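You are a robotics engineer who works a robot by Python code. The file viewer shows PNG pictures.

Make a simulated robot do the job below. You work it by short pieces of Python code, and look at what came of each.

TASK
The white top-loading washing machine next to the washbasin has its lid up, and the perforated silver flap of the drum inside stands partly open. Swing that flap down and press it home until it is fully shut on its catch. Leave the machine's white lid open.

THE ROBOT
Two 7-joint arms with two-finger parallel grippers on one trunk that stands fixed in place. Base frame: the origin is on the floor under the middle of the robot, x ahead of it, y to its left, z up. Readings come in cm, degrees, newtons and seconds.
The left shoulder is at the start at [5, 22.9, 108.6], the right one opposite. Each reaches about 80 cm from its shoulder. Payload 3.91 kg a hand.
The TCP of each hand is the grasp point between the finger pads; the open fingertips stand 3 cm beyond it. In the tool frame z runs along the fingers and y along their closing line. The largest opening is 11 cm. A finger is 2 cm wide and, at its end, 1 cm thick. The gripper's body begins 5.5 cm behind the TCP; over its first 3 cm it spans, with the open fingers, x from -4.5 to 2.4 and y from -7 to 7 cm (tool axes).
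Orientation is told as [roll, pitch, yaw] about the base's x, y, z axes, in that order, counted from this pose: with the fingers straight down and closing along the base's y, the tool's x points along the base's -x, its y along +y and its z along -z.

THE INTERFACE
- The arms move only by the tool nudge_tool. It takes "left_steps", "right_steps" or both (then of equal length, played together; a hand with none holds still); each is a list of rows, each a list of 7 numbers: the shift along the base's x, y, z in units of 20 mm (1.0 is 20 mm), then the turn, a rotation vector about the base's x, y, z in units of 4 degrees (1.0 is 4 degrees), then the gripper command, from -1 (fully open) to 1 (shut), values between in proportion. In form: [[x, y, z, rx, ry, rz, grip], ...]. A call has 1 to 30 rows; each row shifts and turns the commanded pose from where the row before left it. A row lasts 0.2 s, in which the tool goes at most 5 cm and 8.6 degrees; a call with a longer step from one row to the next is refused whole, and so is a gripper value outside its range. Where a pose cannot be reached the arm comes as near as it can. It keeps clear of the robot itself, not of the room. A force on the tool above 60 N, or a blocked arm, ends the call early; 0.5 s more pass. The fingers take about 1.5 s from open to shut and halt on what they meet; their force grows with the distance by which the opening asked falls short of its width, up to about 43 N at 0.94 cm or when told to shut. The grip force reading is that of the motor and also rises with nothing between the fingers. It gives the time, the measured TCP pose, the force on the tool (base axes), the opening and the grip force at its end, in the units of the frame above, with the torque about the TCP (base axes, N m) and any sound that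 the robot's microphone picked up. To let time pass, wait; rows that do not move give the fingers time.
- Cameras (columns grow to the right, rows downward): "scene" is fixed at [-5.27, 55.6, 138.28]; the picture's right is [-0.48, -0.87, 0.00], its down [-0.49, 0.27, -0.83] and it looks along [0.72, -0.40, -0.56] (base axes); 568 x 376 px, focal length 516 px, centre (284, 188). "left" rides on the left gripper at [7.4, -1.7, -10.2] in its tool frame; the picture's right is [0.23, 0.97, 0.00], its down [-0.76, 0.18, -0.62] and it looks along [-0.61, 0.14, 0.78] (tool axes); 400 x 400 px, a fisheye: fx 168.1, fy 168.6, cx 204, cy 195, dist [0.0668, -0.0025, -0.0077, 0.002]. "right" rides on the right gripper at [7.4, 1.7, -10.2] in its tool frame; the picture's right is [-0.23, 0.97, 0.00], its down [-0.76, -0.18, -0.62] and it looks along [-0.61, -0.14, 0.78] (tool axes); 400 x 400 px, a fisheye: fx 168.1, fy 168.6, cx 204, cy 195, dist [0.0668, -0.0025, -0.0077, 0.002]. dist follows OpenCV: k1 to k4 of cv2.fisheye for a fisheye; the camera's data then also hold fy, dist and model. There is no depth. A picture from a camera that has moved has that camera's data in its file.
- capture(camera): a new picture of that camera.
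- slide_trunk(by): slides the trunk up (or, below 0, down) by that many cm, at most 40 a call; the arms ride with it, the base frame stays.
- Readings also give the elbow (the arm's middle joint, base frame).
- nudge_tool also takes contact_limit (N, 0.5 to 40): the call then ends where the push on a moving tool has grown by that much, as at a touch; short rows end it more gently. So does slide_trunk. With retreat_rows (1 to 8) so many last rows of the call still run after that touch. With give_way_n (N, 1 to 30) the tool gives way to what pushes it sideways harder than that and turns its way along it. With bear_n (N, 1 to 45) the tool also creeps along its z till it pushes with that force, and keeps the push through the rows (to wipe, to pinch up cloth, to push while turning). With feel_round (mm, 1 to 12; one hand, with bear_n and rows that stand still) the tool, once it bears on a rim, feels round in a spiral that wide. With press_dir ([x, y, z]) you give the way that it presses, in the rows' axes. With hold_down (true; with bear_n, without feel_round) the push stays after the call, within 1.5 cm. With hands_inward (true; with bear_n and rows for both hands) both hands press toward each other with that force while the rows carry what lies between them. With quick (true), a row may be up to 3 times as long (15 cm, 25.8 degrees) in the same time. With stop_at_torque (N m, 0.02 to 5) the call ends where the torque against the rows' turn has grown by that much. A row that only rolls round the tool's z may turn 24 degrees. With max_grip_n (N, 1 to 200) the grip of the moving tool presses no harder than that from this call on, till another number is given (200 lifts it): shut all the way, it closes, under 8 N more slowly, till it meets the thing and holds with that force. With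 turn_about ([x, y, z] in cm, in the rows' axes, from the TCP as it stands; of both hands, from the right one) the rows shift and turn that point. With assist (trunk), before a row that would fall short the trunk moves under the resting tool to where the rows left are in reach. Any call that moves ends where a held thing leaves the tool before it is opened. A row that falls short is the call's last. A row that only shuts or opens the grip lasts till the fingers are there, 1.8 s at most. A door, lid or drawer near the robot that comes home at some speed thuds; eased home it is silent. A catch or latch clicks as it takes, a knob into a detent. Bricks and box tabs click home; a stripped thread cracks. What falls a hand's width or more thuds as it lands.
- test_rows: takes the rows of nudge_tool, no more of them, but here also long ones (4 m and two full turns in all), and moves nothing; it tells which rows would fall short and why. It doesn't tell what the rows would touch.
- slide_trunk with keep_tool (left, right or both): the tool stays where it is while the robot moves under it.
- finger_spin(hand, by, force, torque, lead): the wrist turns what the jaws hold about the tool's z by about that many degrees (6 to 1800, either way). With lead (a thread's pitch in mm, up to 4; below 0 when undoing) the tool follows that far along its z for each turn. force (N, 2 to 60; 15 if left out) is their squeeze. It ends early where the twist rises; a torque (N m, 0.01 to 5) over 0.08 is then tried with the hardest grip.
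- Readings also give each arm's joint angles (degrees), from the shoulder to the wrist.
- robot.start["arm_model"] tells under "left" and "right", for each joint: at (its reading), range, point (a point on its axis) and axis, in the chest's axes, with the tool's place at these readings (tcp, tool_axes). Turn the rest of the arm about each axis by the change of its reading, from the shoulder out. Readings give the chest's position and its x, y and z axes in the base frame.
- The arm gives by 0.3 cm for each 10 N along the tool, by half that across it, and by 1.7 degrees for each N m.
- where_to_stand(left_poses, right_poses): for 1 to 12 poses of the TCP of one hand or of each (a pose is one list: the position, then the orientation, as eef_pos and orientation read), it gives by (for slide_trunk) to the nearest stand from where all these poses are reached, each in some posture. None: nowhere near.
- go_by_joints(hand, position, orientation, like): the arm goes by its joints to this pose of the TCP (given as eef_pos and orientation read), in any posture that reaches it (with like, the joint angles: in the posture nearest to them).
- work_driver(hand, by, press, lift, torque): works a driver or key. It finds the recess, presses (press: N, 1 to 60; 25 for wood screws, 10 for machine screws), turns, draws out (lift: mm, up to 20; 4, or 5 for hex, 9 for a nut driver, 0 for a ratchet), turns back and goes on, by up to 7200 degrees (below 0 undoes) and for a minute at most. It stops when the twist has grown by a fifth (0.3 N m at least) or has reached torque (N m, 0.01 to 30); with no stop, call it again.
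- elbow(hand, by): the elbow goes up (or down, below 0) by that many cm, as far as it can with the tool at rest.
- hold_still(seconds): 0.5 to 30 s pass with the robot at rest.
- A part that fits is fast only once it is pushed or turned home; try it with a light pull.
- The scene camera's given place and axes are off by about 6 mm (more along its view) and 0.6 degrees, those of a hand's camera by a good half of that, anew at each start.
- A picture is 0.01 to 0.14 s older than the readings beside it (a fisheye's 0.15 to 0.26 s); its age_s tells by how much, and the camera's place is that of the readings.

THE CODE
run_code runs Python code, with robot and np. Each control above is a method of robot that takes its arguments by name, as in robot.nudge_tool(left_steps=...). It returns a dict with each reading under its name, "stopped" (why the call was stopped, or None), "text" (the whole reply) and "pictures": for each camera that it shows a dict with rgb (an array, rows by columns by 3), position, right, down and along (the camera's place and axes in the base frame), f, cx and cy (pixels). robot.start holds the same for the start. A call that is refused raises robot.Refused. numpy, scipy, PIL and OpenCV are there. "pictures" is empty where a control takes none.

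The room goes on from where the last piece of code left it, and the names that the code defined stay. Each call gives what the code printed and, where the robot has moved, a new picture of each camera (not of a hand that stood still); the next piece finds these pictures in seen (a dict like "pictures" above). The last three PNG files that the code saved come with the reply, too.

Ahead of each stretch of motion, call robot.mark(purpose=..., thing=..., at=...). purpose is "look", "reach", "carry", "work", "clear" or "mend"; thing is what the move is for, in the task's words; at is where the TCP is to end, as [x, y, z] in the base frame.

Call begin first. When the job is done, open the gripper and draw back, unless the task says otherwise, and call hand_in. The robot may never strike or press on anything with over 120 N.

Request:
begin()

```text
The code runs in /workdir/runs/start0.
time_s: 0.0
left_eef_pos: [28.41, 36.95, 107.7]
left_orientation: [0.1, 0.0, 0.0]
left_ft_force: [-0.2, 0.1, 0.1]
left_moment: [0.02, -0.02, 0.01]
left_width: 11.02
left_grip_force: 0.0
left_joint angles: [20.1, 114.4, 5.1, 122.8, 123.9, -98.1, 31.9]
left_elbow: [2.35, 51.14, 121.4]
right_eef_pos: [34.71, 5.54, 103.29]
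right_orientation: [0.0, 0.0, 0.0]
right_ft_force: [0.7, -0.3, -0.5]
right_moment: [0.0, -0.04, 0.0]
right_width: 10.99
right_grip_force: 0.0
right_joint angles: [102.3, 5.1, -77.3, 97.0, -75.8, 101.8, -85.3]
right_elbow: [35.01, -23.25, 115.82]
trunk travel left (down, up): [-30.6, 19.7]
chest position: [0.06, -0.01, 108.68]
chest axes: [[1.0, 0.0, 0.0], [0.0, 1.0, 0.0], [0.0, 0.0, 1.0]]
at 0 s; pictures: scene, right, left
```

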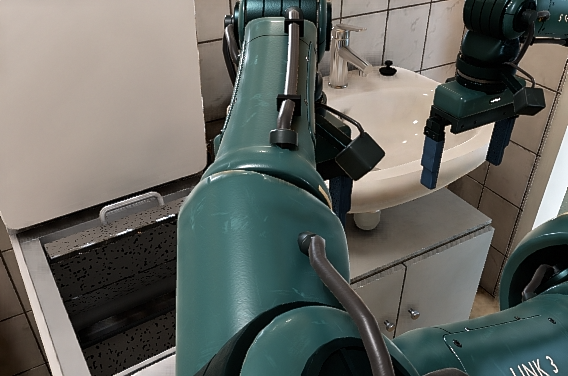

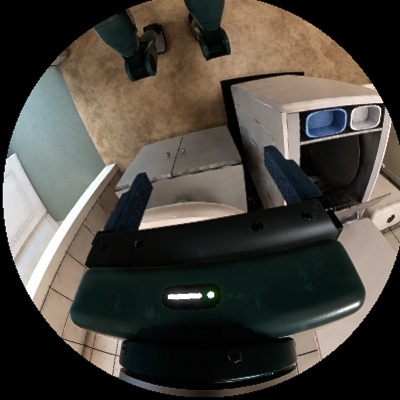

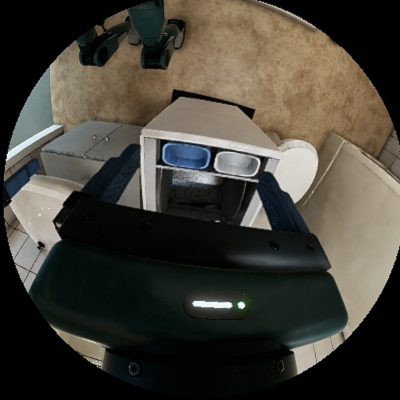

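```python
from PIL import Image
import cv2
P=robot.start['pictures']
for k,v in P.items():
    print(k,{a:b for a,b in v.items() if a!='rgb'})
    im=Image.fromarray(v['rgb']); im.resize((im.width*3,im.height*3),Image.LANCZOS).save(k+'0.png')
print(robot.start['arm_model'])
print(robot.start.keys())
```

```text
scene {'position': array([ -5.27,  55.6 , 138.28]), 'right': array([-0.4842, -0.8749,  0.    ]), 'down': array([-0.4938,  0.2733, -0.8255]), 'along': array([ 0.7223, -0.3997, -0.5644]), 'f': 516.5, 'cx': 284.0, 'cy': 188.0, 'age_s': 0.019}
right {'position': array([ 27.36,   7.29, 113.47]), 'right': array([2.278e-01, 9.737e-01, 2.000e-04]), 'down': array([ 0.761 , -0.1782,  0.6238]), 'along': array([ 0.6075, -0.1419, -0.7815]), 'f': 168.1, 'cx': 204.0, 'cy': 195.0, 'fy': 168.6, 'dist': array([ 0.0668, -0.0025, -0.0077,  0.002 ]), 'model': 'fisheye', 'age_s': 0.176}
left {'position': array([ 20.95,  35.18, 118.03]), 'right': array([-2.291e-01,  9.734e-01,  5.000e-04]), 'down': array([0.7609, 0.1789, 0.6238]), 'along': array([ 0.6072,  0.1433, -0.7816]), 'f': 168.1, 'cx': 204.0, 'cy': 195.0, 'fy': 168.6, 'dist': array([ 0.0668, -0.0025, -0.0077,  0.002 ]), 'model': 'fisheye', 'age_s': 0.194}
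{'left': {'at': [20.09, 114.35, 5.05, 122.78, 123.85, -98.1, 31.94], 'range': [[-66.0, 170.0], [-23.0, 147.0], [-147.0, 147.0], [2.0, 144.0], [-164.0, 164.0], [-115.0, 115.0], [-172.0, 172.0]], 'point': [[5.0, 16.46, 0.0], [5.0, 22.9, 0.0], [3.68, 31.37, 3.6], [2.42, 51.07, 12.84], [11.23, 47.53, 15.3], [28.37, 36.85, 18.19], [28.37, 36.85, 12.69]], 'axis': [[0.0, -1.0, 0.0], [0.9391, 0.0, 0.3435], [0.1417, -0.911, -0.3873], [0.3944, 0.4107, -0.822], [-0.8401, 0.5237, -0.1414], [-0.529, -0.8486, -0.0002], [-0.0005, 0.0001, 1.0]], 'slides': [False, False, False, False, False, False, False], 'tcp': [28.38, 36.85, -0.81], 'tool_axes': [[-1.0, -0.0001, -0.0005], [-0.0001, 1.0, -0.0001], [0.0005, -0.0001, -1.0]]}, 'right': {'at': [102.35, 5.08, -77.33, 96.95, -75.84, 101.79, -85.27], 'range': [[-66.0, 170.0], [-23.0, 147.0], [-147.0, 147.0], [2.0, 144.0], [-164.0, 164.0], [-115.0, 115.0], [-172.0, 172.0]], 'point': [[5.0, -16.46, 0.0], [5.0, -22.9, 0.0], [14.05, -23.72, 1.98], [35.24, -23.7, 7.07], [36.41, -14.28, 9.52], [34.76, 5.62, 13.7], [34.76, 5.63, 8.2]], 'axis': [[0.0, -1.0, 0.0], [0.2139, 0.0, -0.9769], [0.973, -0.0885, 0.213], [-0.2276, -0.2184, 0.9489], [-0.0806, 0.9754, 0.2052], [-0.9966, -0.0823, -0.0002], [0.0001, 0.0008, -1.0]], 'slides': [False, False, False, False, False, False, False], 'tcp': [34.76, 5.64, -5.3], 'tool_axes': [[-1.0, 0.0001, -0.0001], [0.0001, 1.0, 0.0008], [0.0001, 0.0008, -1.0]]}}
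dict_keys(['stopped', 'text', 'time_s', 'left_eef_pos', 'left_orientation', 'left_ft_force', 'left_moment', 'left_width', 'left_grip_force', 'left_joint angles', 'left_elbow', 'right_eef_pos', 'right_orientation', 'right_ft_force', 'right_moment', 'right_width', 'right_grip_force', 'right_joint angles', 'right_elbow', 'trunk travel left (down, up)', 'chest position', 'chest axes', 'pictures', 'arm_model'])
at 0 s; pictures: scene0.png, right0.png, left0.png
```

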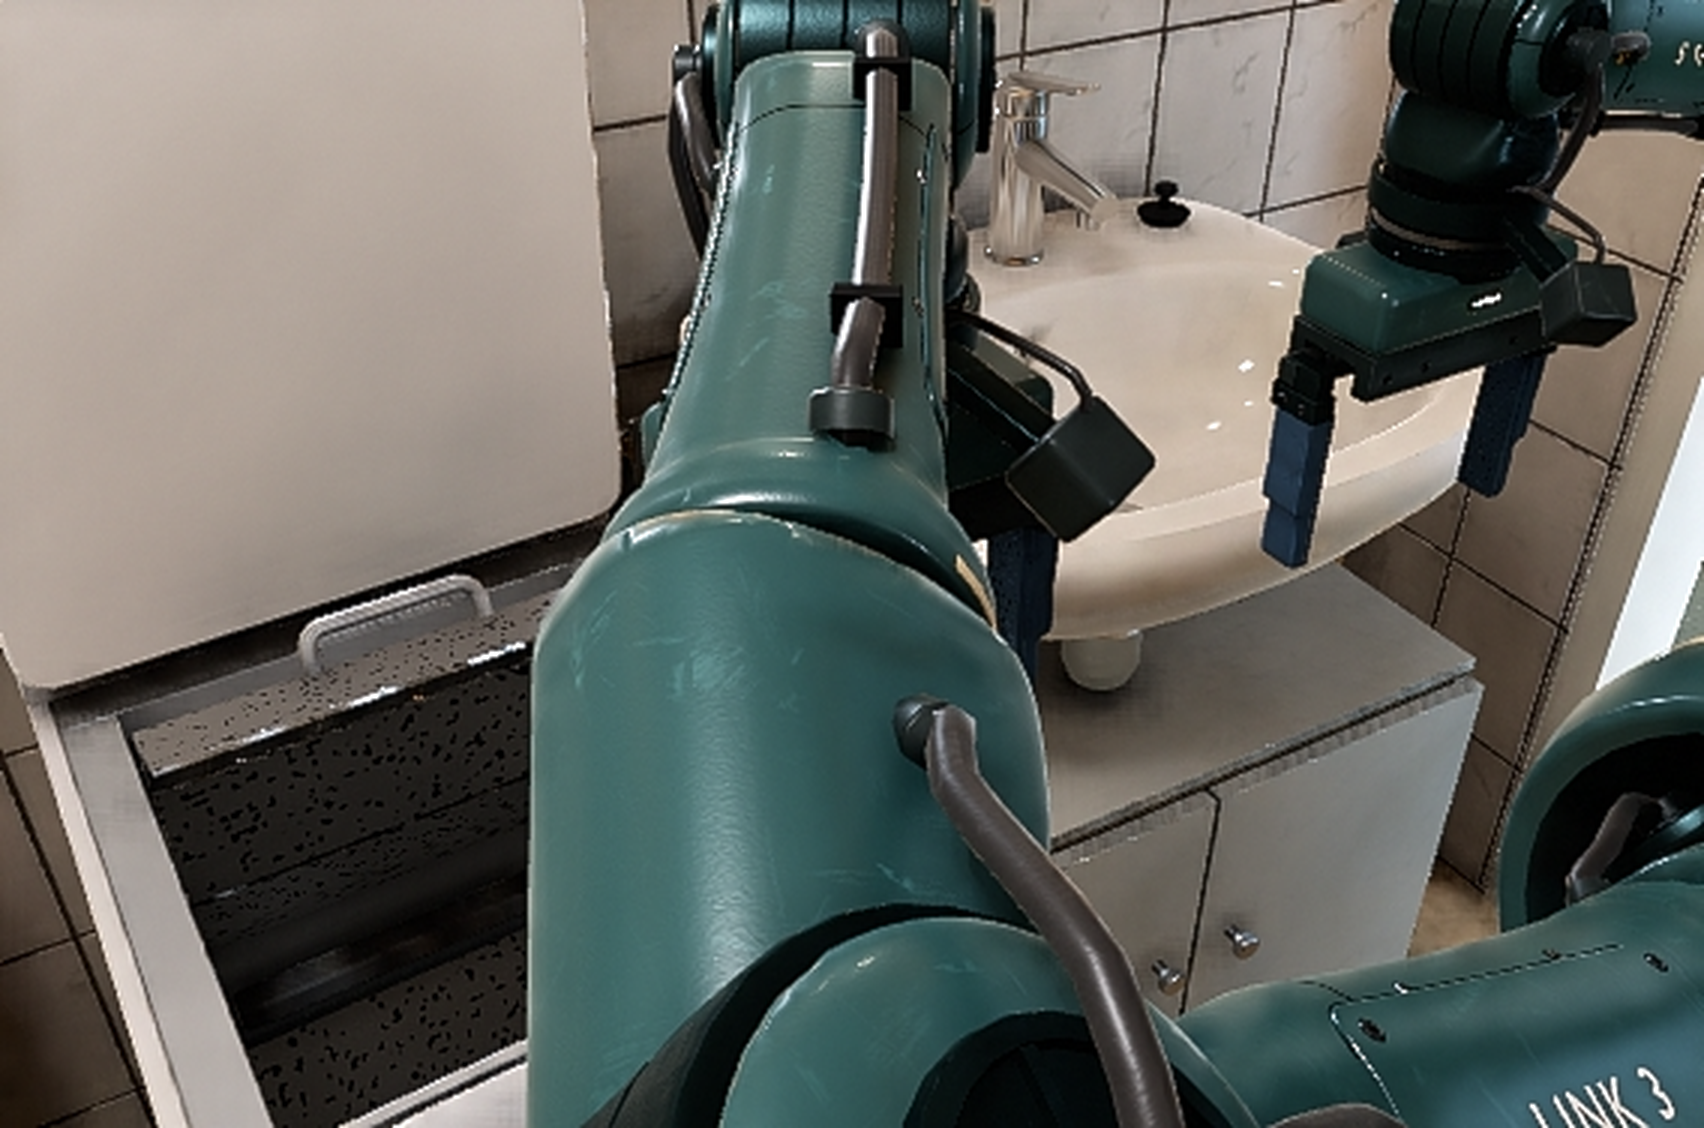

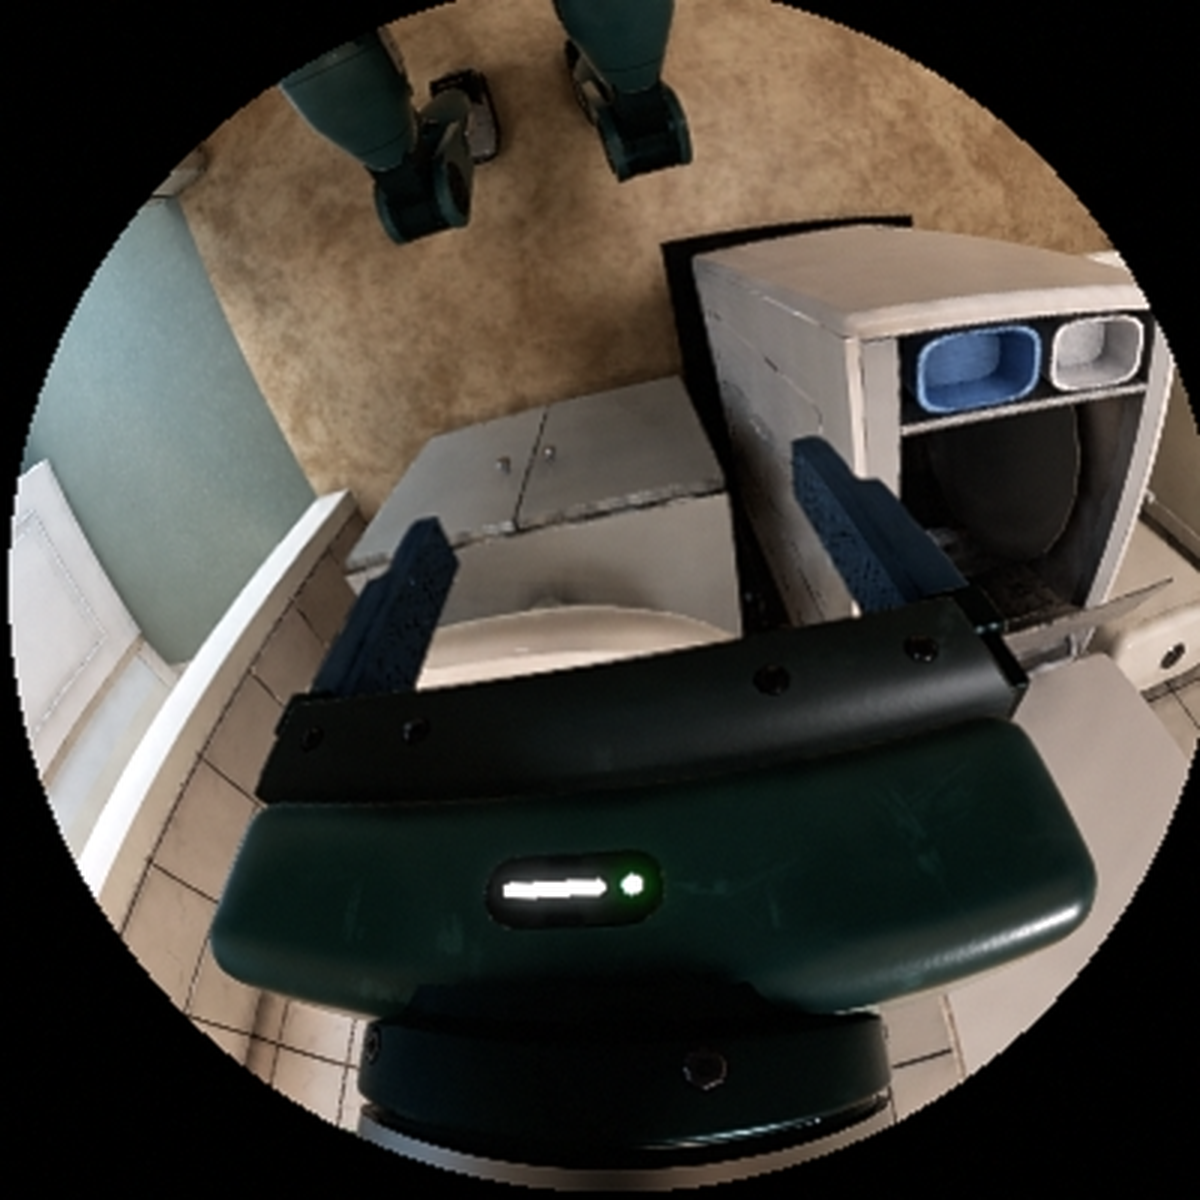

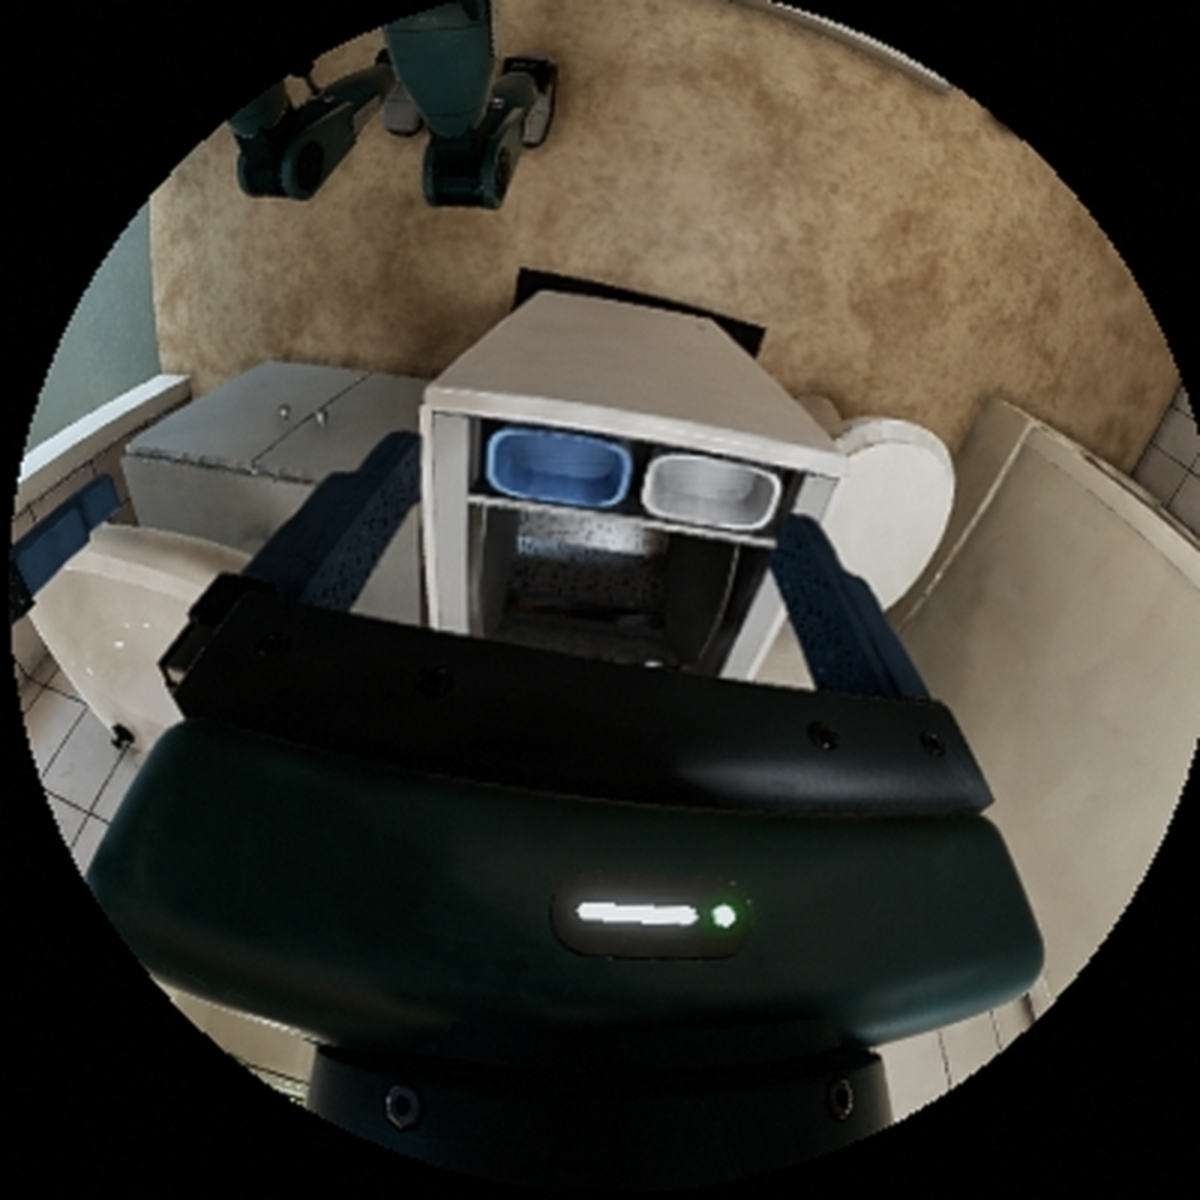

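```python
def ray(p,u,v):
    if p.get('model')=='fisheye':
        x=(u-p['cx'])/p['f']; y=(v-p['cy'])/p['fy']
        td=np.hypot(x,y); k=p['dist']; t=td
        for _ in range(20):
            f=t*(1+k[0]*t**2+k[1]*t**4+k[2]*t**6+k[3]*t**8)-td
            d=1+3*k[0]*t**2+5*k[1]*t**4+7*k[2]*t**6+9*k[3]*t**8
            t-=f/d
        s=np.sin(t)/max(td,1e-9); c=np.array([x*s,y*s,np.cos(t)])
    else:
        c=np.array([(u-p['cx'])/p['f'],(v-p['cy'])/p['f'],1.]); c/=np.linalg.norm(c)
    d=c[0]*np.array(p['right'])+c[1]*np.array(p['down'])+c[2]*np.array(p['along'])
    return np.array(p['position'],float),d/np.linalg.norm(d)
def proj(p,X):
    X=np.asarray(X,float)-p['position']
    c=np.stack([X@p['right'],X@p['down'],X@p['along']],-1)
    return projc(p,c)
def projc(p,c):
    if p.get('model')=='fisheye':
        r=np.hypot(c[...,0],c[...,1]); t=np.arctan2(r,c[...,2]); k=p['dist']
        td=t*(1+k[0]*t**2+k[1]*t**4+k[2]*t**6+k[3]*t**8)
        s=td/np.maximum(r,1e-9)
        return np.stack([p['cx']+p['f']*s*c[...,0],p['cy']+p['fy']*s*c[...,1]],-1)
    return np.stack([p['cx']+p['f']*c[...,0]/c[...,2],p['cy']+p['f']*c[...,1]/c[...,2]],-1)
def tri(*rs):
    A=np.zeros((3,3));b=np.zeros(3)
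    for o,d in rs:
        M=np.eye(3)-np.outer(d,d);A+=M;b+=M@o
    X=np.linalg.solve(A,b)
    return X.round(2),[round(float(np.linalg.norm(np.cross(X-o,d))),2) for o,d in rs]
def hit(r,ax,val):
    o,d=r; return (o+d*(val-o[ax])/d[ax]).round(2)
def rect(p,target,fov=60,n=900,up=(0,0,1),gamma=0.7):
    a=np.array(target,float)-p['position'];a/=np.linalg.norm(a)
    r=np.cross(a,up);r/=np.linalg.norm(r);d=np.cross(a,r)
    f=n/2/np.tan(np.radians(fov/2))
    u,v=np.meshgrid(np.arange(n),np.arange(n))
    D=((u-n/2)/f)[...,None]*r+((v-n/2)/f)[...,None]*d+a
    uv=proj(p,D+p['position']).astype(np.float32)
    im=cv2.remap(p['rgb'],uv[...,0],uv[...,1],cv2.INTER_CUBIC)
    im=(255*(im/255.)**gamma).astype(np.uint8)
    return dict(rgb=im,position=p['position'],right=r,down=d,along=a,f=f,cx=n/2,cy=n/2)
def crop(p,box,s,name,gamma=0.7):
    im=(255*(p['rgb']/255.)**gamma).astype(np.uint8)
    im=Image.fromarray(im).crop(box); im.resize((im.width*s,im.height*s),Image.BICUBIC).save(name)
S,L,R=P['scene'],P['left'],P['right']
def q(p,u,v,s=3): return ray(p,(u+.5)/s-.5,(v+.5)/s-.5)
print('front right top',tri(q(L,428,402),q(R,852,338)))
print('front left top',tri(q(L,842,478),q(R,1152,308)))
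print('divider R',tri(q(L,470,497),q(R,902,430)))
print('divider L',tri(q(L,775,543),q(R,1146,388)))
print('blue cup',tri(q(L,560,467),q(R,978,370)))
Rr=rect(R,[55,40,88],70);Image.fromarray(Rr['rgb']).save('Rr.png')
Lr=rect(L,[45,42,85],80);Image.fromarray(Lr['rgb']).save('Lr.png')
crop(S,(0,160,220,376),6,'Sc.png',0.6)
```

```text
front right top (array([36.94, 22.82, 77.29]), [0.13, 0.13])
front left top (array([37.15, 64.69, 70.53]), [0.29, 0.29])
divider R (array([45.21, 27.28, 77.32]), [0.11, 0.11])
divider L (array([43.64, 57.22, 76.99]), [0.11, 0.11])
blue cup (array([41.05, 35.01, 76.31]), [0.04, 0.04])
at 0 s; pictures: Rr.png, Lr.png, Sc.png
```

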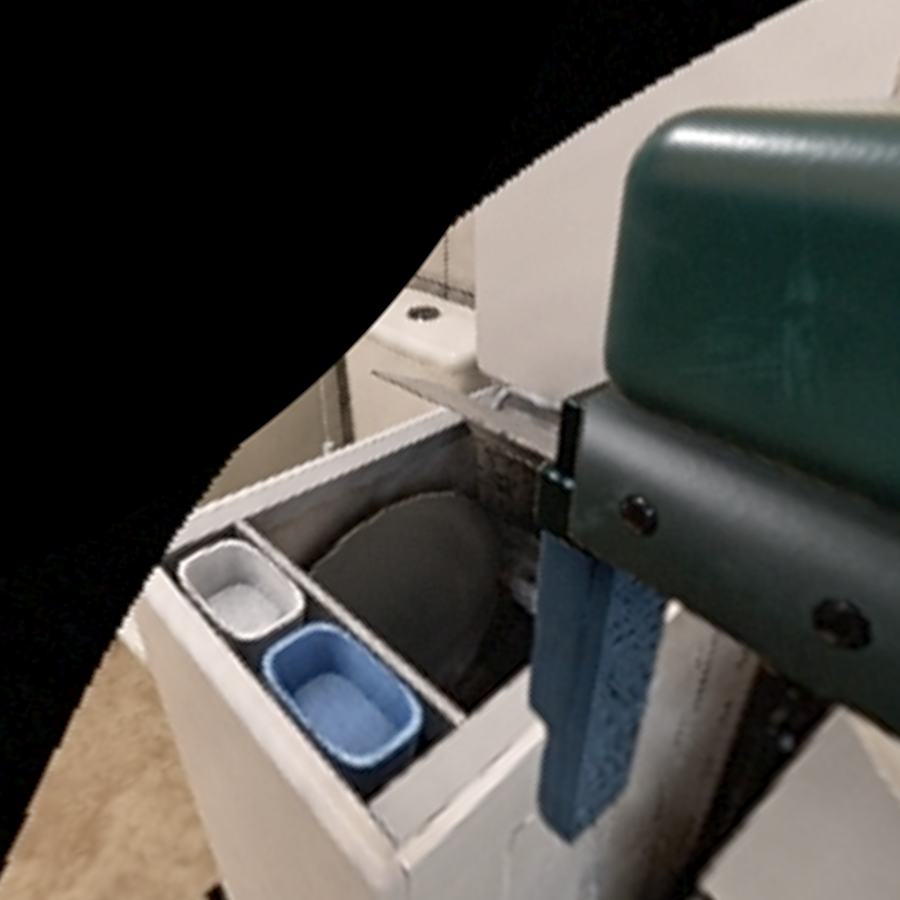

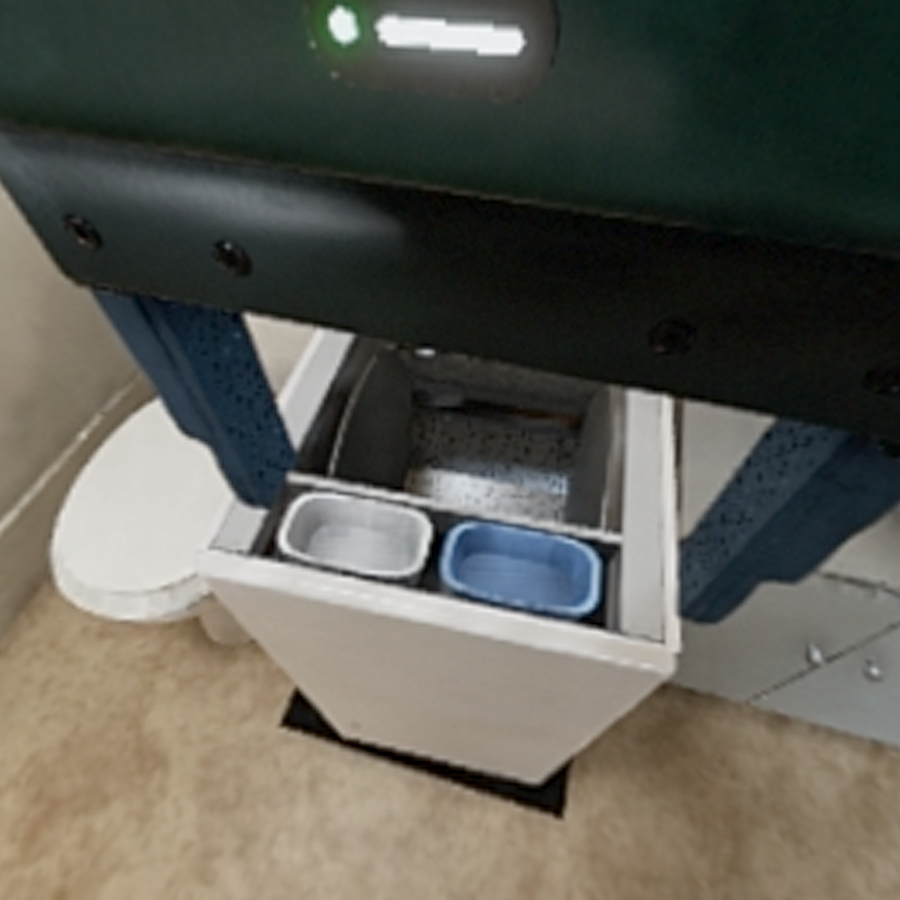

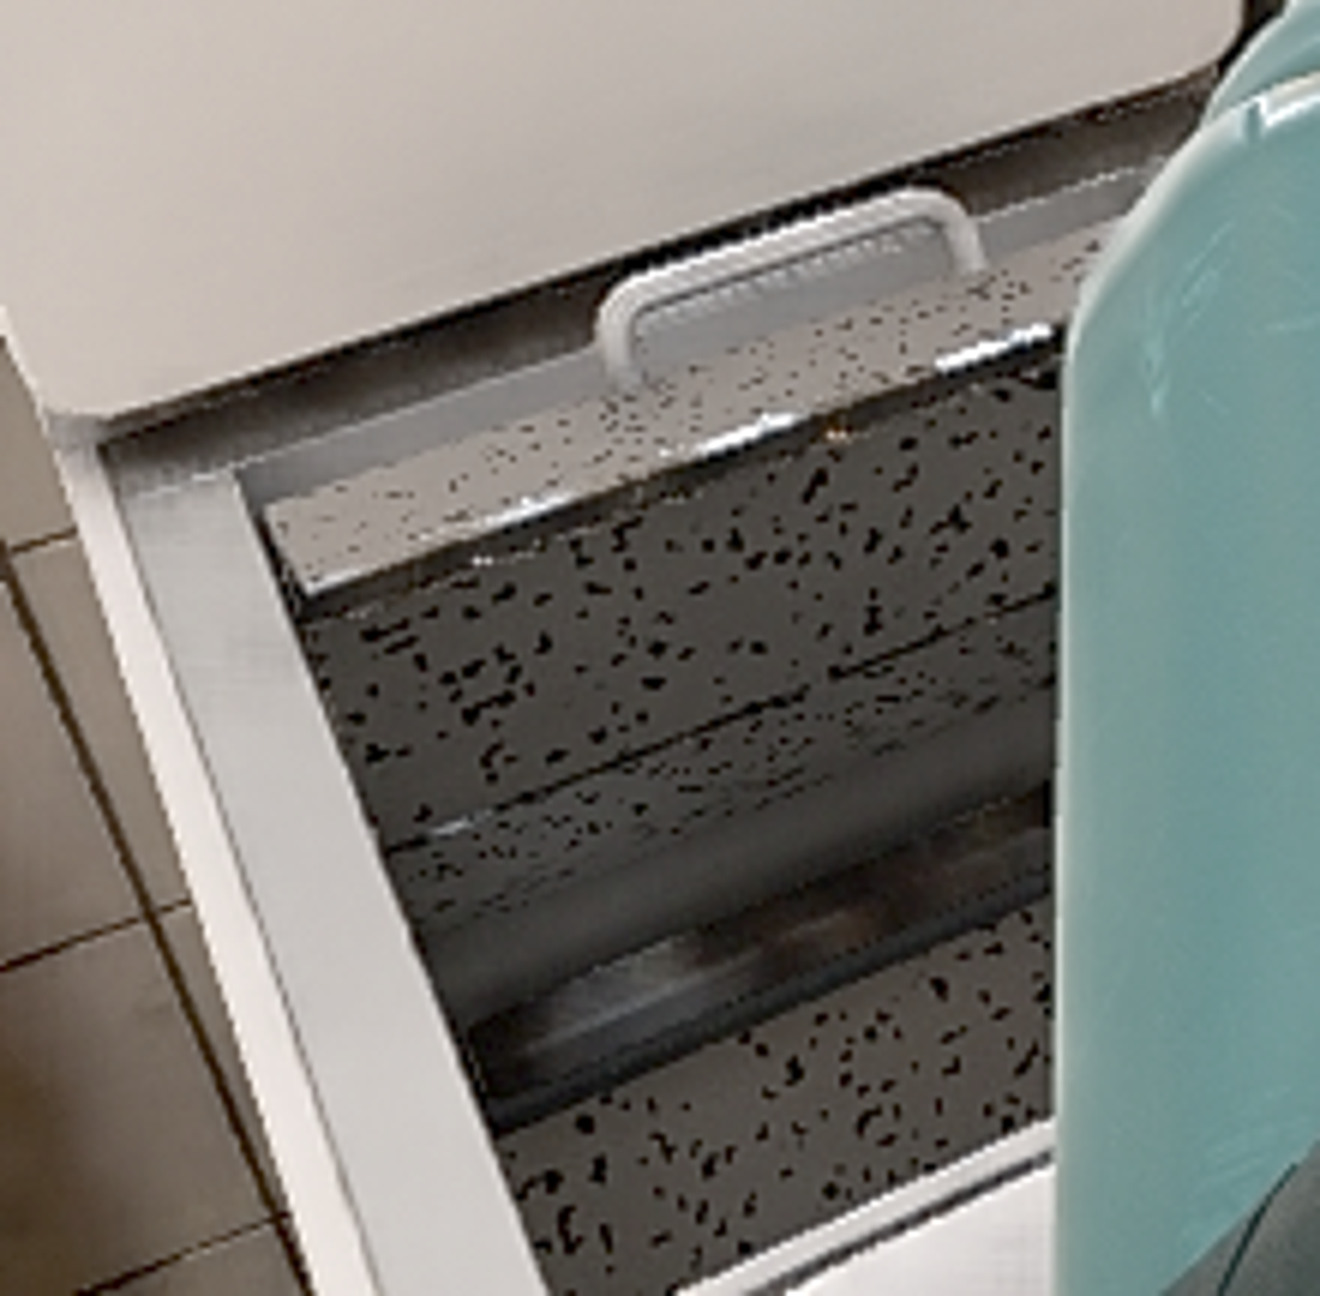

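```python
def qs(u,v): return ray(S,(u+.5)/6-.5,(v+.5)/6-.5+160)
print('flap corner',tri(qs(308,592),ray(Rr,372,373)))
print('handle left foot',tri(qs(630,388),ray(Rr,497,408)))
print('lid bottom left',tri(qs(55,410),ray(Rr,480,372)))
print('opening back left',tri(qs(235,470),ray(Rr,490,410)))
for n,uv in dict(backleft=(235,470),left1=(548,1290),div1=(680,1292),div2=(1050,1125),outer=(310,1290),outerback=(55,440),back2=(1160,160)).items():
    print(n,hit(qs(*uv),2,77.3))
Rr2=rect(R,[62,48,80],36,gamma=0.6);Image.fromarray(Rr2['rgb']).save('Rr2.png')
Lr2=rect(L,[55,42,70],45,gamma=0.5);Image.fromarray(Lr2['rgb']).save('Lr2.png')
```

```text
flap corner (array([60.11, 58.02, 87.24]), [0.32, 0.32])
handle left foot (array([69.02, 48.94, 83.87]), [0.31, 0.31])
lid bottom left (array([80.55, 63.64, 80.1 ]), [0.8, 0.8])
opening back left (array([78.76, 59.52, 77.07]), [1.11, 1.11])
backleft [80.35 59.59 77.3 ]
left1 [45.98 57.44 77.3 ]
div1 [44.47 54.82 77.3 ]
div2 [44.84 45.9  77.3 ]
outer [48.61 62.19 77.3 ]
outerback [84.58 64.26 77.3 ]
back2 [82.61 28.85 77.3 ]
at 0 s; pictures: Rr2.png, Lr2.png
```

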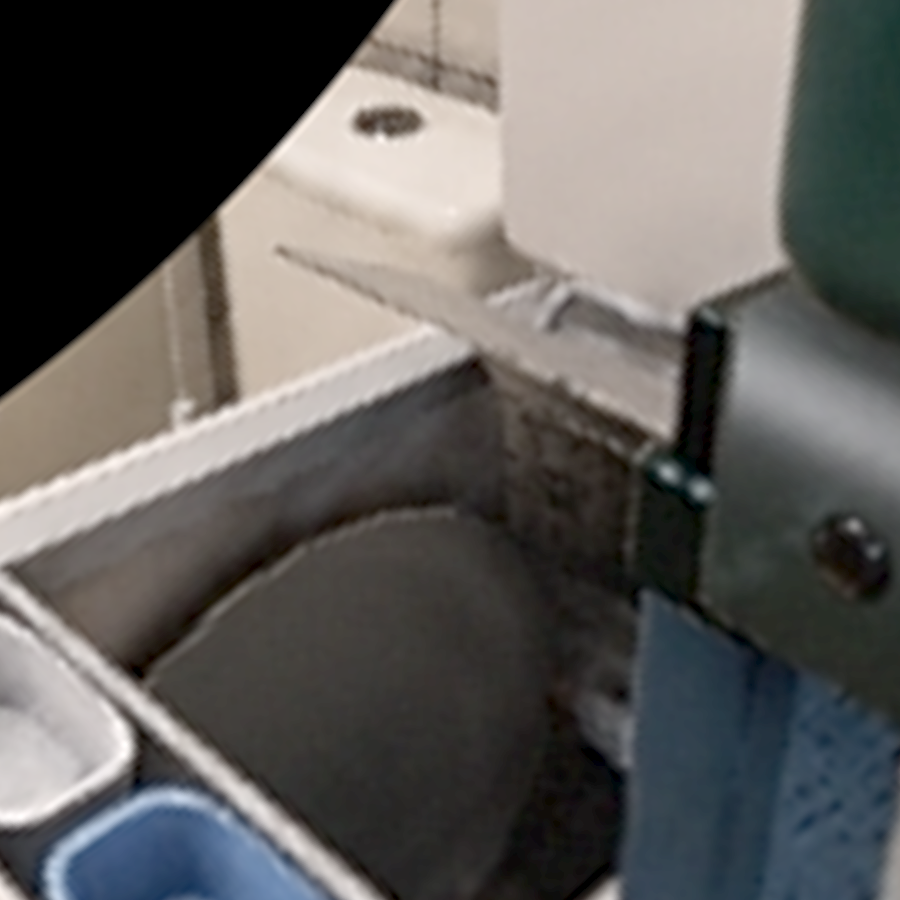

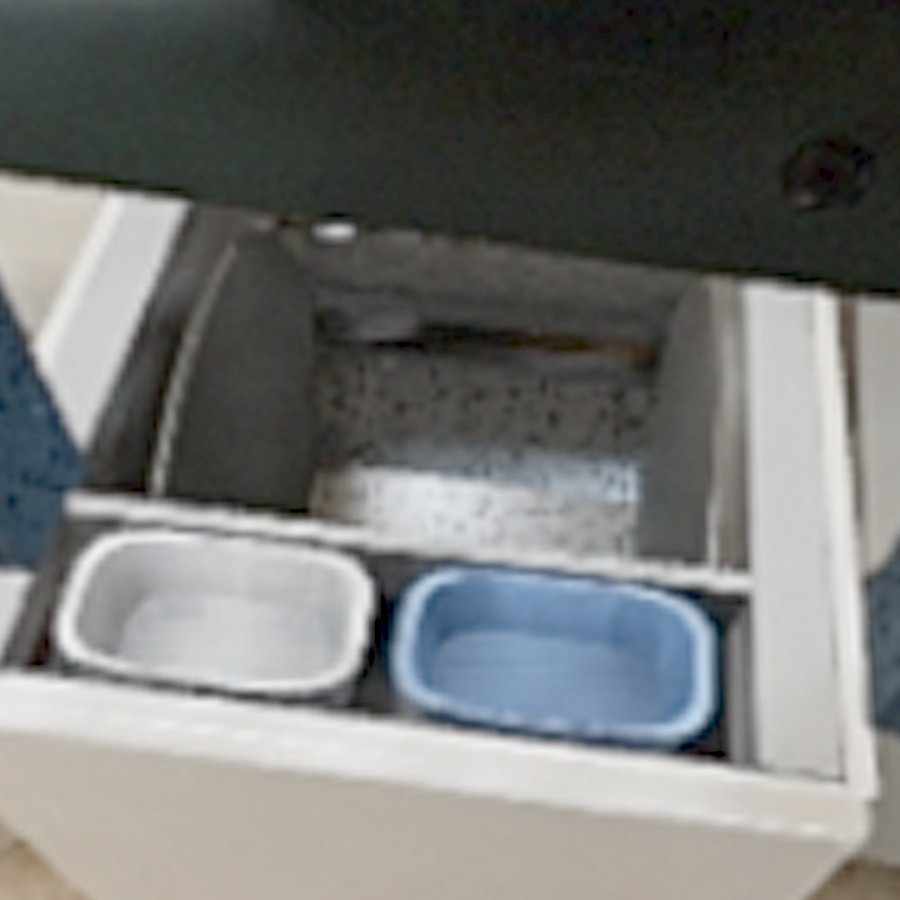

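```python
yaw=np.radians(3.3);O=np.array([44.4,42.25,0]);U=np.array([np.cos(yaw),np.sin(yaw),0]);V=np.array([-np.sin(yaw),np.cos(yaw),0]);Z=np.array([0,0,1.])
def toM(X): X=np.asarray(X)-O; return np.array([X@U,X@V,X@Z]).round(2)
def toB(u,v,z): return O+u*U+v*V+z*Z
def hitv(r,v):
    o,d=r; t=(v-(o-O)@V)/(d@V); return toM(o+t*d)
rimR=[(148,682),(200,625),(250,578),(300,547),(350,525),(400,512),(450,510)]
rimL=[(157,490),(163,440),(177,380),(197,320),(230,250)]
rimL2=[(715,560),(717,480),(720,400),(718,300)]
for v in (13,13.5,14,14.5):
    print(v,'R',[tuple(hitv(ray(Rr2,*p),v)[[0,2]]) for p in rimR+[(500,540),(535,600),(548,680),(530,760),(490,880)]])
    print(v,'L',[tuple(hitv(ray(Lr2,*p),v)[[0,2]]) for p in rimL])
print('corner',hitv(ray(Rr2,277,248),14),hitv(ray(Rr2,277,248),14.5))
for p in [(330,256),(390,266),(440,280),(480,305)]: print(hitv(ray(Rr2,*p),14.3))
print('handle foot',toM(tri(qs(630,388),ray(Rr2,545,325))[0]), 'top',toM(tri(qs(625,295),ray(Rr2,570,288))[0]))
```

```text
13 R [(np.float64(5.57), np.float64(68.33)), (np.float64(8.8), np.float64(70.04)), (np.float64(11.97), np.float64(71.27)), (np.float64(15.17), np.float64(71.57)), (np.float64(18.51), np.float64(71.32)), (np.float64(22.03), np.float64(70.48)), (np.float64(25.81), np.float64(68.81)), (np.float64(29.97), np.float64(64.64)), (np.float64(33.34), np.float64(58.24)), (np.float64(34.99), np.float64(50.49)), (np.float64(33.5), np.float64(44.06)), (np.float64(29.76), np.float64(34.84))]
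13 L [(np.float64(4.02), np.float64(72.88)), (np.float64(6.09), np.float64(74.31)), (np.float64(9.22), np.float64(75.26)), (np.float64(13.13), np.float64(75.54)), (np.float64(19.36), np.float64(74.68))]
13.5 R [(np.float64(5.83), np.float64(67.85)), (np.float64(9.1), np.float64(69.57)), (np.float64(12.3), np.float64(70.82)), (np.float64(15.53), np.float64(71.12)), (np.float64(18.91), np.float64(70.87)), (np.float64(22.47), np.float64(70.02)), (np.float64(26.28), np.float64(68.34)), (np.float64(30.49), np.float64(64.12)), (np.float64(33.89), np.float64(57.65)), (np.float64(35.56), np.float64(49.81)), (np.float64(34.06), np.float64(43.32)), (np.float64(30.28), np.float64(34.0))]
13.5 L [(np.float64(4.77), np.float64(71.67)), (np.float64(6.89), np.float64(73.14)), (np.float64(10.1), np.float64(74.11)), (np.float64(14.11), np.float64(74.41)), (np.float64(20.51), np.float64(73.52))]
14 R [(np.float64(6.09), np.float64(67.36)), (np.float64(9.4), np.float64(69.11)), (np.float64(12.63), np.float64(70.37)), (np.float64(15.9), np.float64(70.68)), (np.float64(19.31), np.float64(70.42)), (np.float64(22.91), np.float64(69.56)), (np.float64(26.76), np.float64(67.86)), (np.float64(31.01), np.float64(63.6)), (np.float64(34.45), np.float64(57.06)), (np.float64(36.14), np.float64(49.14)), (np.float64(34.62), np.float64(42.58)), (np.float64(30.8), np.float64(33.17))]
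14 L [(np.float64(5.51), np.float64(70.46)), (np.float64(7.69), np.float64(71.97)), (np.float64(10.99), np.float64(72.97)), (np.float64(15.1), np.float64(73.27)), (np.float64(21.66), np.float64(72.36))]
14.5 R [(np.float64(6.35), np.float64(66.88)), (np.float64(9.69), np.float64(68.65)), (np.float64(12.96), np.float64(69.92)), (np.float64(16.26), np.float64(70.23)), (np.float64(19.71), np.float64(69.98)), (np.float64(23.34), np.float64(69.1)), (np.float64(27.24), np.float64(67.39)), (np.float64(31.53), np.float64(63.08)), (np.float64(35.01), np.float64(56.48)), (np.float64(36.71), np.float64(48.47)), (np.float64(35.18), np.float64(41.84)), (np.float64(31.32), np.float64(32.33))]
14.5 L [(np.float64(6.26), np.float64(69.26)), (np.float64(8.49), np.float64(70.8)), (np.float64(11.87), np.float64(71.83)), (np.float64(16.09), np.float64(72.13)), (np.float64(22.82), np.float64(71.2))]
corner [15.8  14.   87.63] [16.16 14.5  87.36]
[19.09 14.3  86.12]
[22.88 14.3  84.41]
[26.32 14.3  82.53]
[29.31 14.3  80.07]
handle foot [24.81  5.28 84.02] top [25.89  4.65 86.04]
at 0 s; pictures: none, as the robot has not moved
```

```python
np.set_printoptions(suppress=True,precision=2)
from scipy.spatial.transform import Rotation as Ro
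print('lid right edge',[hitv(q(S,*p),-20) for p in [(620,490),(605,250),(585,0)]])
def ori(p,y=3.3): return Ro.from_euler('xyz',[0,p,y],degrees=True)
def rows_from(p0,R0,poses):
    rows=[];p=np.array(p0,float);Rp=R0
    for pp,Rr_,g in poses:
        rows.append([*((np.array(pp)-p)/2),*((Rr_*Rp.inv()).as_rotvec(degrees=True)/4),g]);p=np.array(pp);Rp=Rr_
    return [[float(x) for x in r] for r in rows]
def ease(t): return t*t*(3-2*t)
def tcp(u,v,z,p):
    d=ori(p).apply([0,0,-1.]); return toB(u,v,z)-3*d
p0=np.array(robot.start['left_eef_pos']);R0=ori(0,0)
p1=np.array([57.5,42.8,98.]);n=14
poses=[]
for i in range(1,n+1):
    s=ease(i/n); pp=p0+(p1-p0)*s; pp[2]=p0[2]+(p1[2]-p0[2])*s**1.5
    poses.append((pp,ori(-25*s,3.3*s),1.0))
rowsA=rows_from(p0,R0,poses)
print(robot.test_rows(left_steps=rowsA)['text'])
H=np.array([33,62.]);c=np.array([20.5,85.8])-H;r=np.hypot(*c);a0=np.degrees(np.arctan2(c[1],-c[0]))
ps=[(p1,ori(-25),1)]
for s in np.linspace(0,1,10):
    a=np.radians(a0-52*s);ps.append((tcp(H[0]-r*np.cos(a),0,H[1]+r*np.sin(a),-25*(1-s)),ori(-25*(1-s)),1))
print(np.array([p[0] for p in ps]))
print(robot.test_rows(left_steps=rows_from(p0,R0,ps))['text'])
```

```text
lid right edge [array([ 39.59, -20.  ,  80.43]), array([ 38.12, -20.  ,  99.13]), array([ 37.52, -20.  , 114.7 ])]
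every row is in reach
[[57.5  42.8  98.  ]
 [63.6  43.36 88.52]
 [61.4  43.23 87.2 ]
 [59.36 43.11 85.64]
 [57.49 43.01 83.87]
 [55.82 42.91 81.9 ]
 [54.36 42.82 79.74]
 [53.13 42.75 77.43]
 [52.14 42.7  74.99]
 [51.41 42.65 72.44]
 [50.94 42.63 69.8 ]]
left hand would fall short: row 9, 10, 11 (row 9: joint 1, 2 at its end (1 is at the shoulder); short by 1.5 cm and 2.0 degrees; another posture of the arm reaches the last pose; with assist the robot looks for a place from which the rows are in reach)
at 0 s; pictures: scene
```

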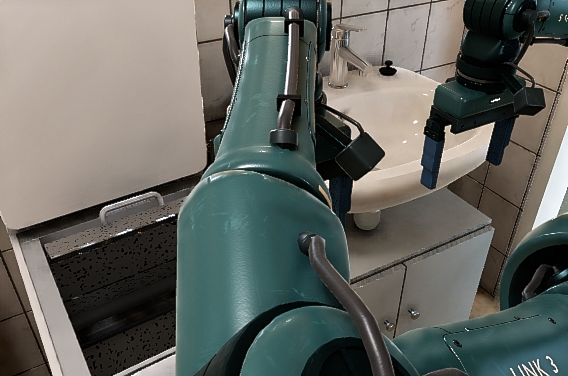

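```python
from scipy.optimize import least_squares
AM=robot.start['arm_model']['left'];CH=np.array(robot.start['chest position'])
def fk(qj):
    Rm=np.eye(3);t=np.zeros(3);pts=[]
    for i in range(7):
        a=np.array(AM['axis'][i]);p=np.array(AM['point'][i])
        pts.append(Rm@p+t+CH)
        Ri=Ro.from_rotvec(a/np.linalg.norm(a)*np.radians(qj[i]-AM['at'][i])).as_matrix()
        t=Rm@(p-Ri@p)+t;Rm=Rm@Ri
    return Rm@np.array(AM['tcp'])+t+CH,Ro.from_matrix(Rm),pts
lo,hi=np.array(AM['range']).T
def ik(p,Rt,q0,elz):
    def f(qj):
        a,b,pts=fk(qj)
        return np.r_[a-p,(b*Rt.inv()).as_rotvec(degrees=True),0.1*(pts[3][2]-elz)]
    s=least_squares(f,q0,bounds=(lo,hi));return s.x,np.abs(s.fun[:6]).max()
qs0=np.array(robot.start['left_joint angles'])
for elz in (124,120,116,112,108,104,100):
    qj,e=ik(p1,ori(-25),[90,50,60,70,90,-80,0],elz)
    print(elz,qj,round(e,2),fk(qj)[2][3])
    if elz in(120,116,112,108):
        for s in np.linspace(0,1,7):
            a,b,pts=fk(qs0+(qj-qs0)*s);print('    ',a,b.as_euler('xyz',degrees=True),pts[3])
for elz in (112,108,104,100):
    qj,e=ik(ps[-1][0],ps[-1][1],[90,50,60,70,90,-80,0],elz);print(elz,qj,round(e,2),fk(qj)[2][3])
```

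```text
124 [ 134.22   52.54 -147.     81.21  110.36  -52.7    19.1 ] 0.01 [ 20.36  46.84 121.23]
120 [ 131.45   54.83 -141.42   81.22  106.41  -55.42   20.22] 0.0 [ 20.24  47.52 120.  ]
     [ 28.43  36.82 107.9 ] [ 0.02 -0.02 -0.07] [  2.47  51.05 121.54]
     [ 32.13  39.53 104.44] [-15.82  -4.48   8.27] [  2.09  53.07 115.41]
     [ 37.15  39.54 100.14] [-27.24  -5.82  12.18] [  4.93  53.9  110.48]
     [42.84 37.36 96.27] [-31.75  -6.89  12.08] [  9.85  53.58 108.23]
     [48.34 35.27 93.73] [-28.43  -9.91   9.79] [ 15.15  52.26 109.35]
     [53.38 36.39 93.56] [-17.57 -15.95   6.81] [ 19.07  50.17 113.61]
     [57.5 42.8 98. ] [  0.  -25.    3.3] [ 20.24  47.52 120.  ]
116 [ 119.37   60.5  -120.88   81.21   95.36  -64.11   22.16] 0.0 [ 20.17  49.03 116.  ]
     [ 28.43  36.82 107.9 ] [ 0.02 -0.02 -0.07] [  2.47  51.05 121.54]
     [ 32.06  40.28 105.24] [-12.43  -5.53   8.34] [  1.99  52.92 116.02]
     [ 36.68  41.73 101.53] [-21.66  -8.02  13.22] [  4.19  53.83 111.32]
     [42.1  41.14 97.92] [-25.66  -9.79  14.32] [  8.31  53.79 108.61]
     [47.69 39.78 95.46] [-23.49 -12.79  12.49] [ 13.19  52.87 108.53]
     [52.95 39.71 95.06] [-14.92 -17.95   8.7 ] [ 17.53  51.24 111.16]
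     [57.5 42.8 98. ] [  0.  -25.    3.3] [ 20.17  49.03 116.  ]
112 [103.    63.14 -96.64  81.21  85.76 -72.5   22.24] 0.0 [ 20.48  49.65 112.  ]
     [ 28.43  36.82 107.9 ] [ 0.02 -0.02 -0.07] [  2.47  51.05 121.54]
     [ 32.1   40.69 105.95] [-9.53 -6.4   7.65] [  2.17  52.82 116.47]
     [ 36.43  43.13 102.89] [-16.75  -9.97  12.8 ] [  4.02  53.76 111.99]
     [41.5  43.77 99.63] [-20.12 -12.39  14.73] [  7.56  53.85 108.9 ]
     [46.98 43.13 97.15] [-18.75 -15.29  13.54] [ 12.07  53.14 107.79]
     [52.43 42.37 96.32] [-12.17 -19.53   9.66] [ 16.67  51.7  108.87]
     [57.5 42.8 98. ] [  0.  -25.    3.3] [ 20.48  49.65 112.  ]
108 [ 85.29  62.25 -71.09  81.21  76.5  -80.8   20.91] 0.0 [ 21.16  49.45 108.  ]
     [ 28.43  36.82 107.9 ] [ 0.02 -0.02 -0.07] [  2.47  51.05 121.54]
     [ 32.27  40.86 106.53] [-7.13 -7.2   6.39] [  2.57  52.8  116.68]
     [ 36.49  43.86 104.09] [-12.6  -11.74  11.21] [  4.39  53.74 112.24]
     [ 41.3   45.32 101.21] [-15.29 -14.79  13.53] [  7.66  53.85 108.8 ]
     [46.61 45.25 98.72] [-14.42 -17.57  12.97] [ 11.93  53.13 106.82]
     [52.11 44.16 97.42] [ -9.48 -20.93   9.54] [ 16.64  51.64 106.54]
     [57.5 42.8 98. ] [ -0.  -25.    3.3] [ 21.16  49.45 108.  ]
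104 [ 70.45  57.86 -47.88  81.2   66.65 -89.21  18.11] 0.0 [ 22.23  48.35 104.  ]
100 [ 60.26  50.13 -27.88  81.2   54.87 -97.98  13.19] 0.0 [ 23.81  46.09 100.  ]
112 [  94.87   42.73 -147.     64.53  124.22  -45.59    8.87] 0.02 [ 28.63  43.13 109.  ]
108 [  92.15   45.29 -139.92   64.45  117.54  -48.44   11.14] 0.0 [ 27.83  44.02 108.  ]
104 [  79.06   51.67 -112.54   64.45   97.73  -59.01   15.3 ] 0.0 [ 25.21  46.07 104.  ]
100 [ 64.12  53.13 -85.66  64.44  82.87 -68.52  15.36] 0.0 [ 23.29  46.5  100.  ]
at 0 s; pictures: none, as the robot has not moved
```

```python
p1=np.array([57.5,42.8,99.])
robot.mark(purpose='reach',thing='perforated silver flap of the drum',at=p1.tolist())
r=robot.go_by_joints(hand='left',position=p1.tolist(),orientation=[0,-25,3.3],like=[98,63,-88,81,82,-75,22])
print(r['text'])
```

```text
time_s: 3.1
left_eef_pos: [57.51, 42.83, 98.96]
left_orientation: [-0.1, -25.0, 3.4]
left_ft_force: [-0.3, -0.7, 0.4]
left_moment: [-0.01, -0.03, -0.02]
left_width: 11.02
left_grip_force: 0.0
left_joint angles: [95.0, 62.6, -83.1, 80.4, 81.5, -78.2, 21.5]
left_elbow: [20.75, 49.65, 110.2]
right_eef_pos: [34.72, 5.54, 103.3]
right_orientation: [0.0, 0.0, 0.0]
right_ft_force: [0.7, 0.9, 0.1]
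right_moment: [-0.03, 0.02, 0.01]
right_width: 10.99
right_grip_force: 0.0
right_joint angles: [102.6, 5.1, -77.6, 96.9, -75.6, 101.5, -85.3]
right_elbow: [35.27, -23.87, 115.77]
trunk travel left (down, up): [-30.6, 19.7]
chest position: [0.06, -0.01, 108.67]
chest axes: [[1.0, 0.0, 0.0], [0.0, 1.0, 0.0], [0.0, 0.0, 1.0]]
at 3 s; pictures: scene, left
```

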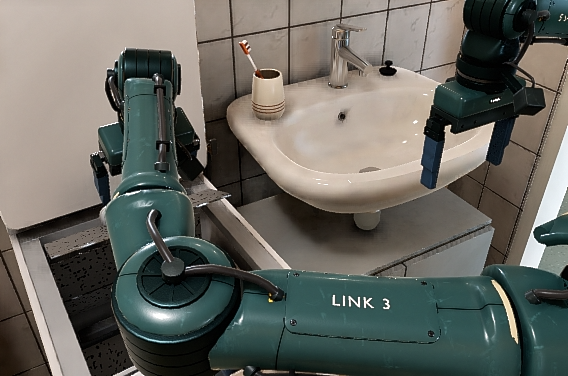

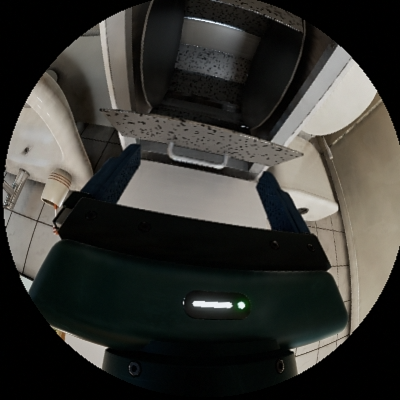

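```python
L1=seen['left'];S1=seen['scene']
A=rect(L1,[63,43,85],90,n=1200,gamma=0.7);Image.fromarray(A['rgb']).save('A.png')
B=rect(L1,[57,43,62],70,n=1200,up=(1,0,0),gamma=0.5);Image.fromarray(B['rgb']).save('B.png')
crop(S1,(160,150,300,290),8,'S1.png',0.7)
```

```text
at 3 s; pictures: A.png, B.png, S1.png
```

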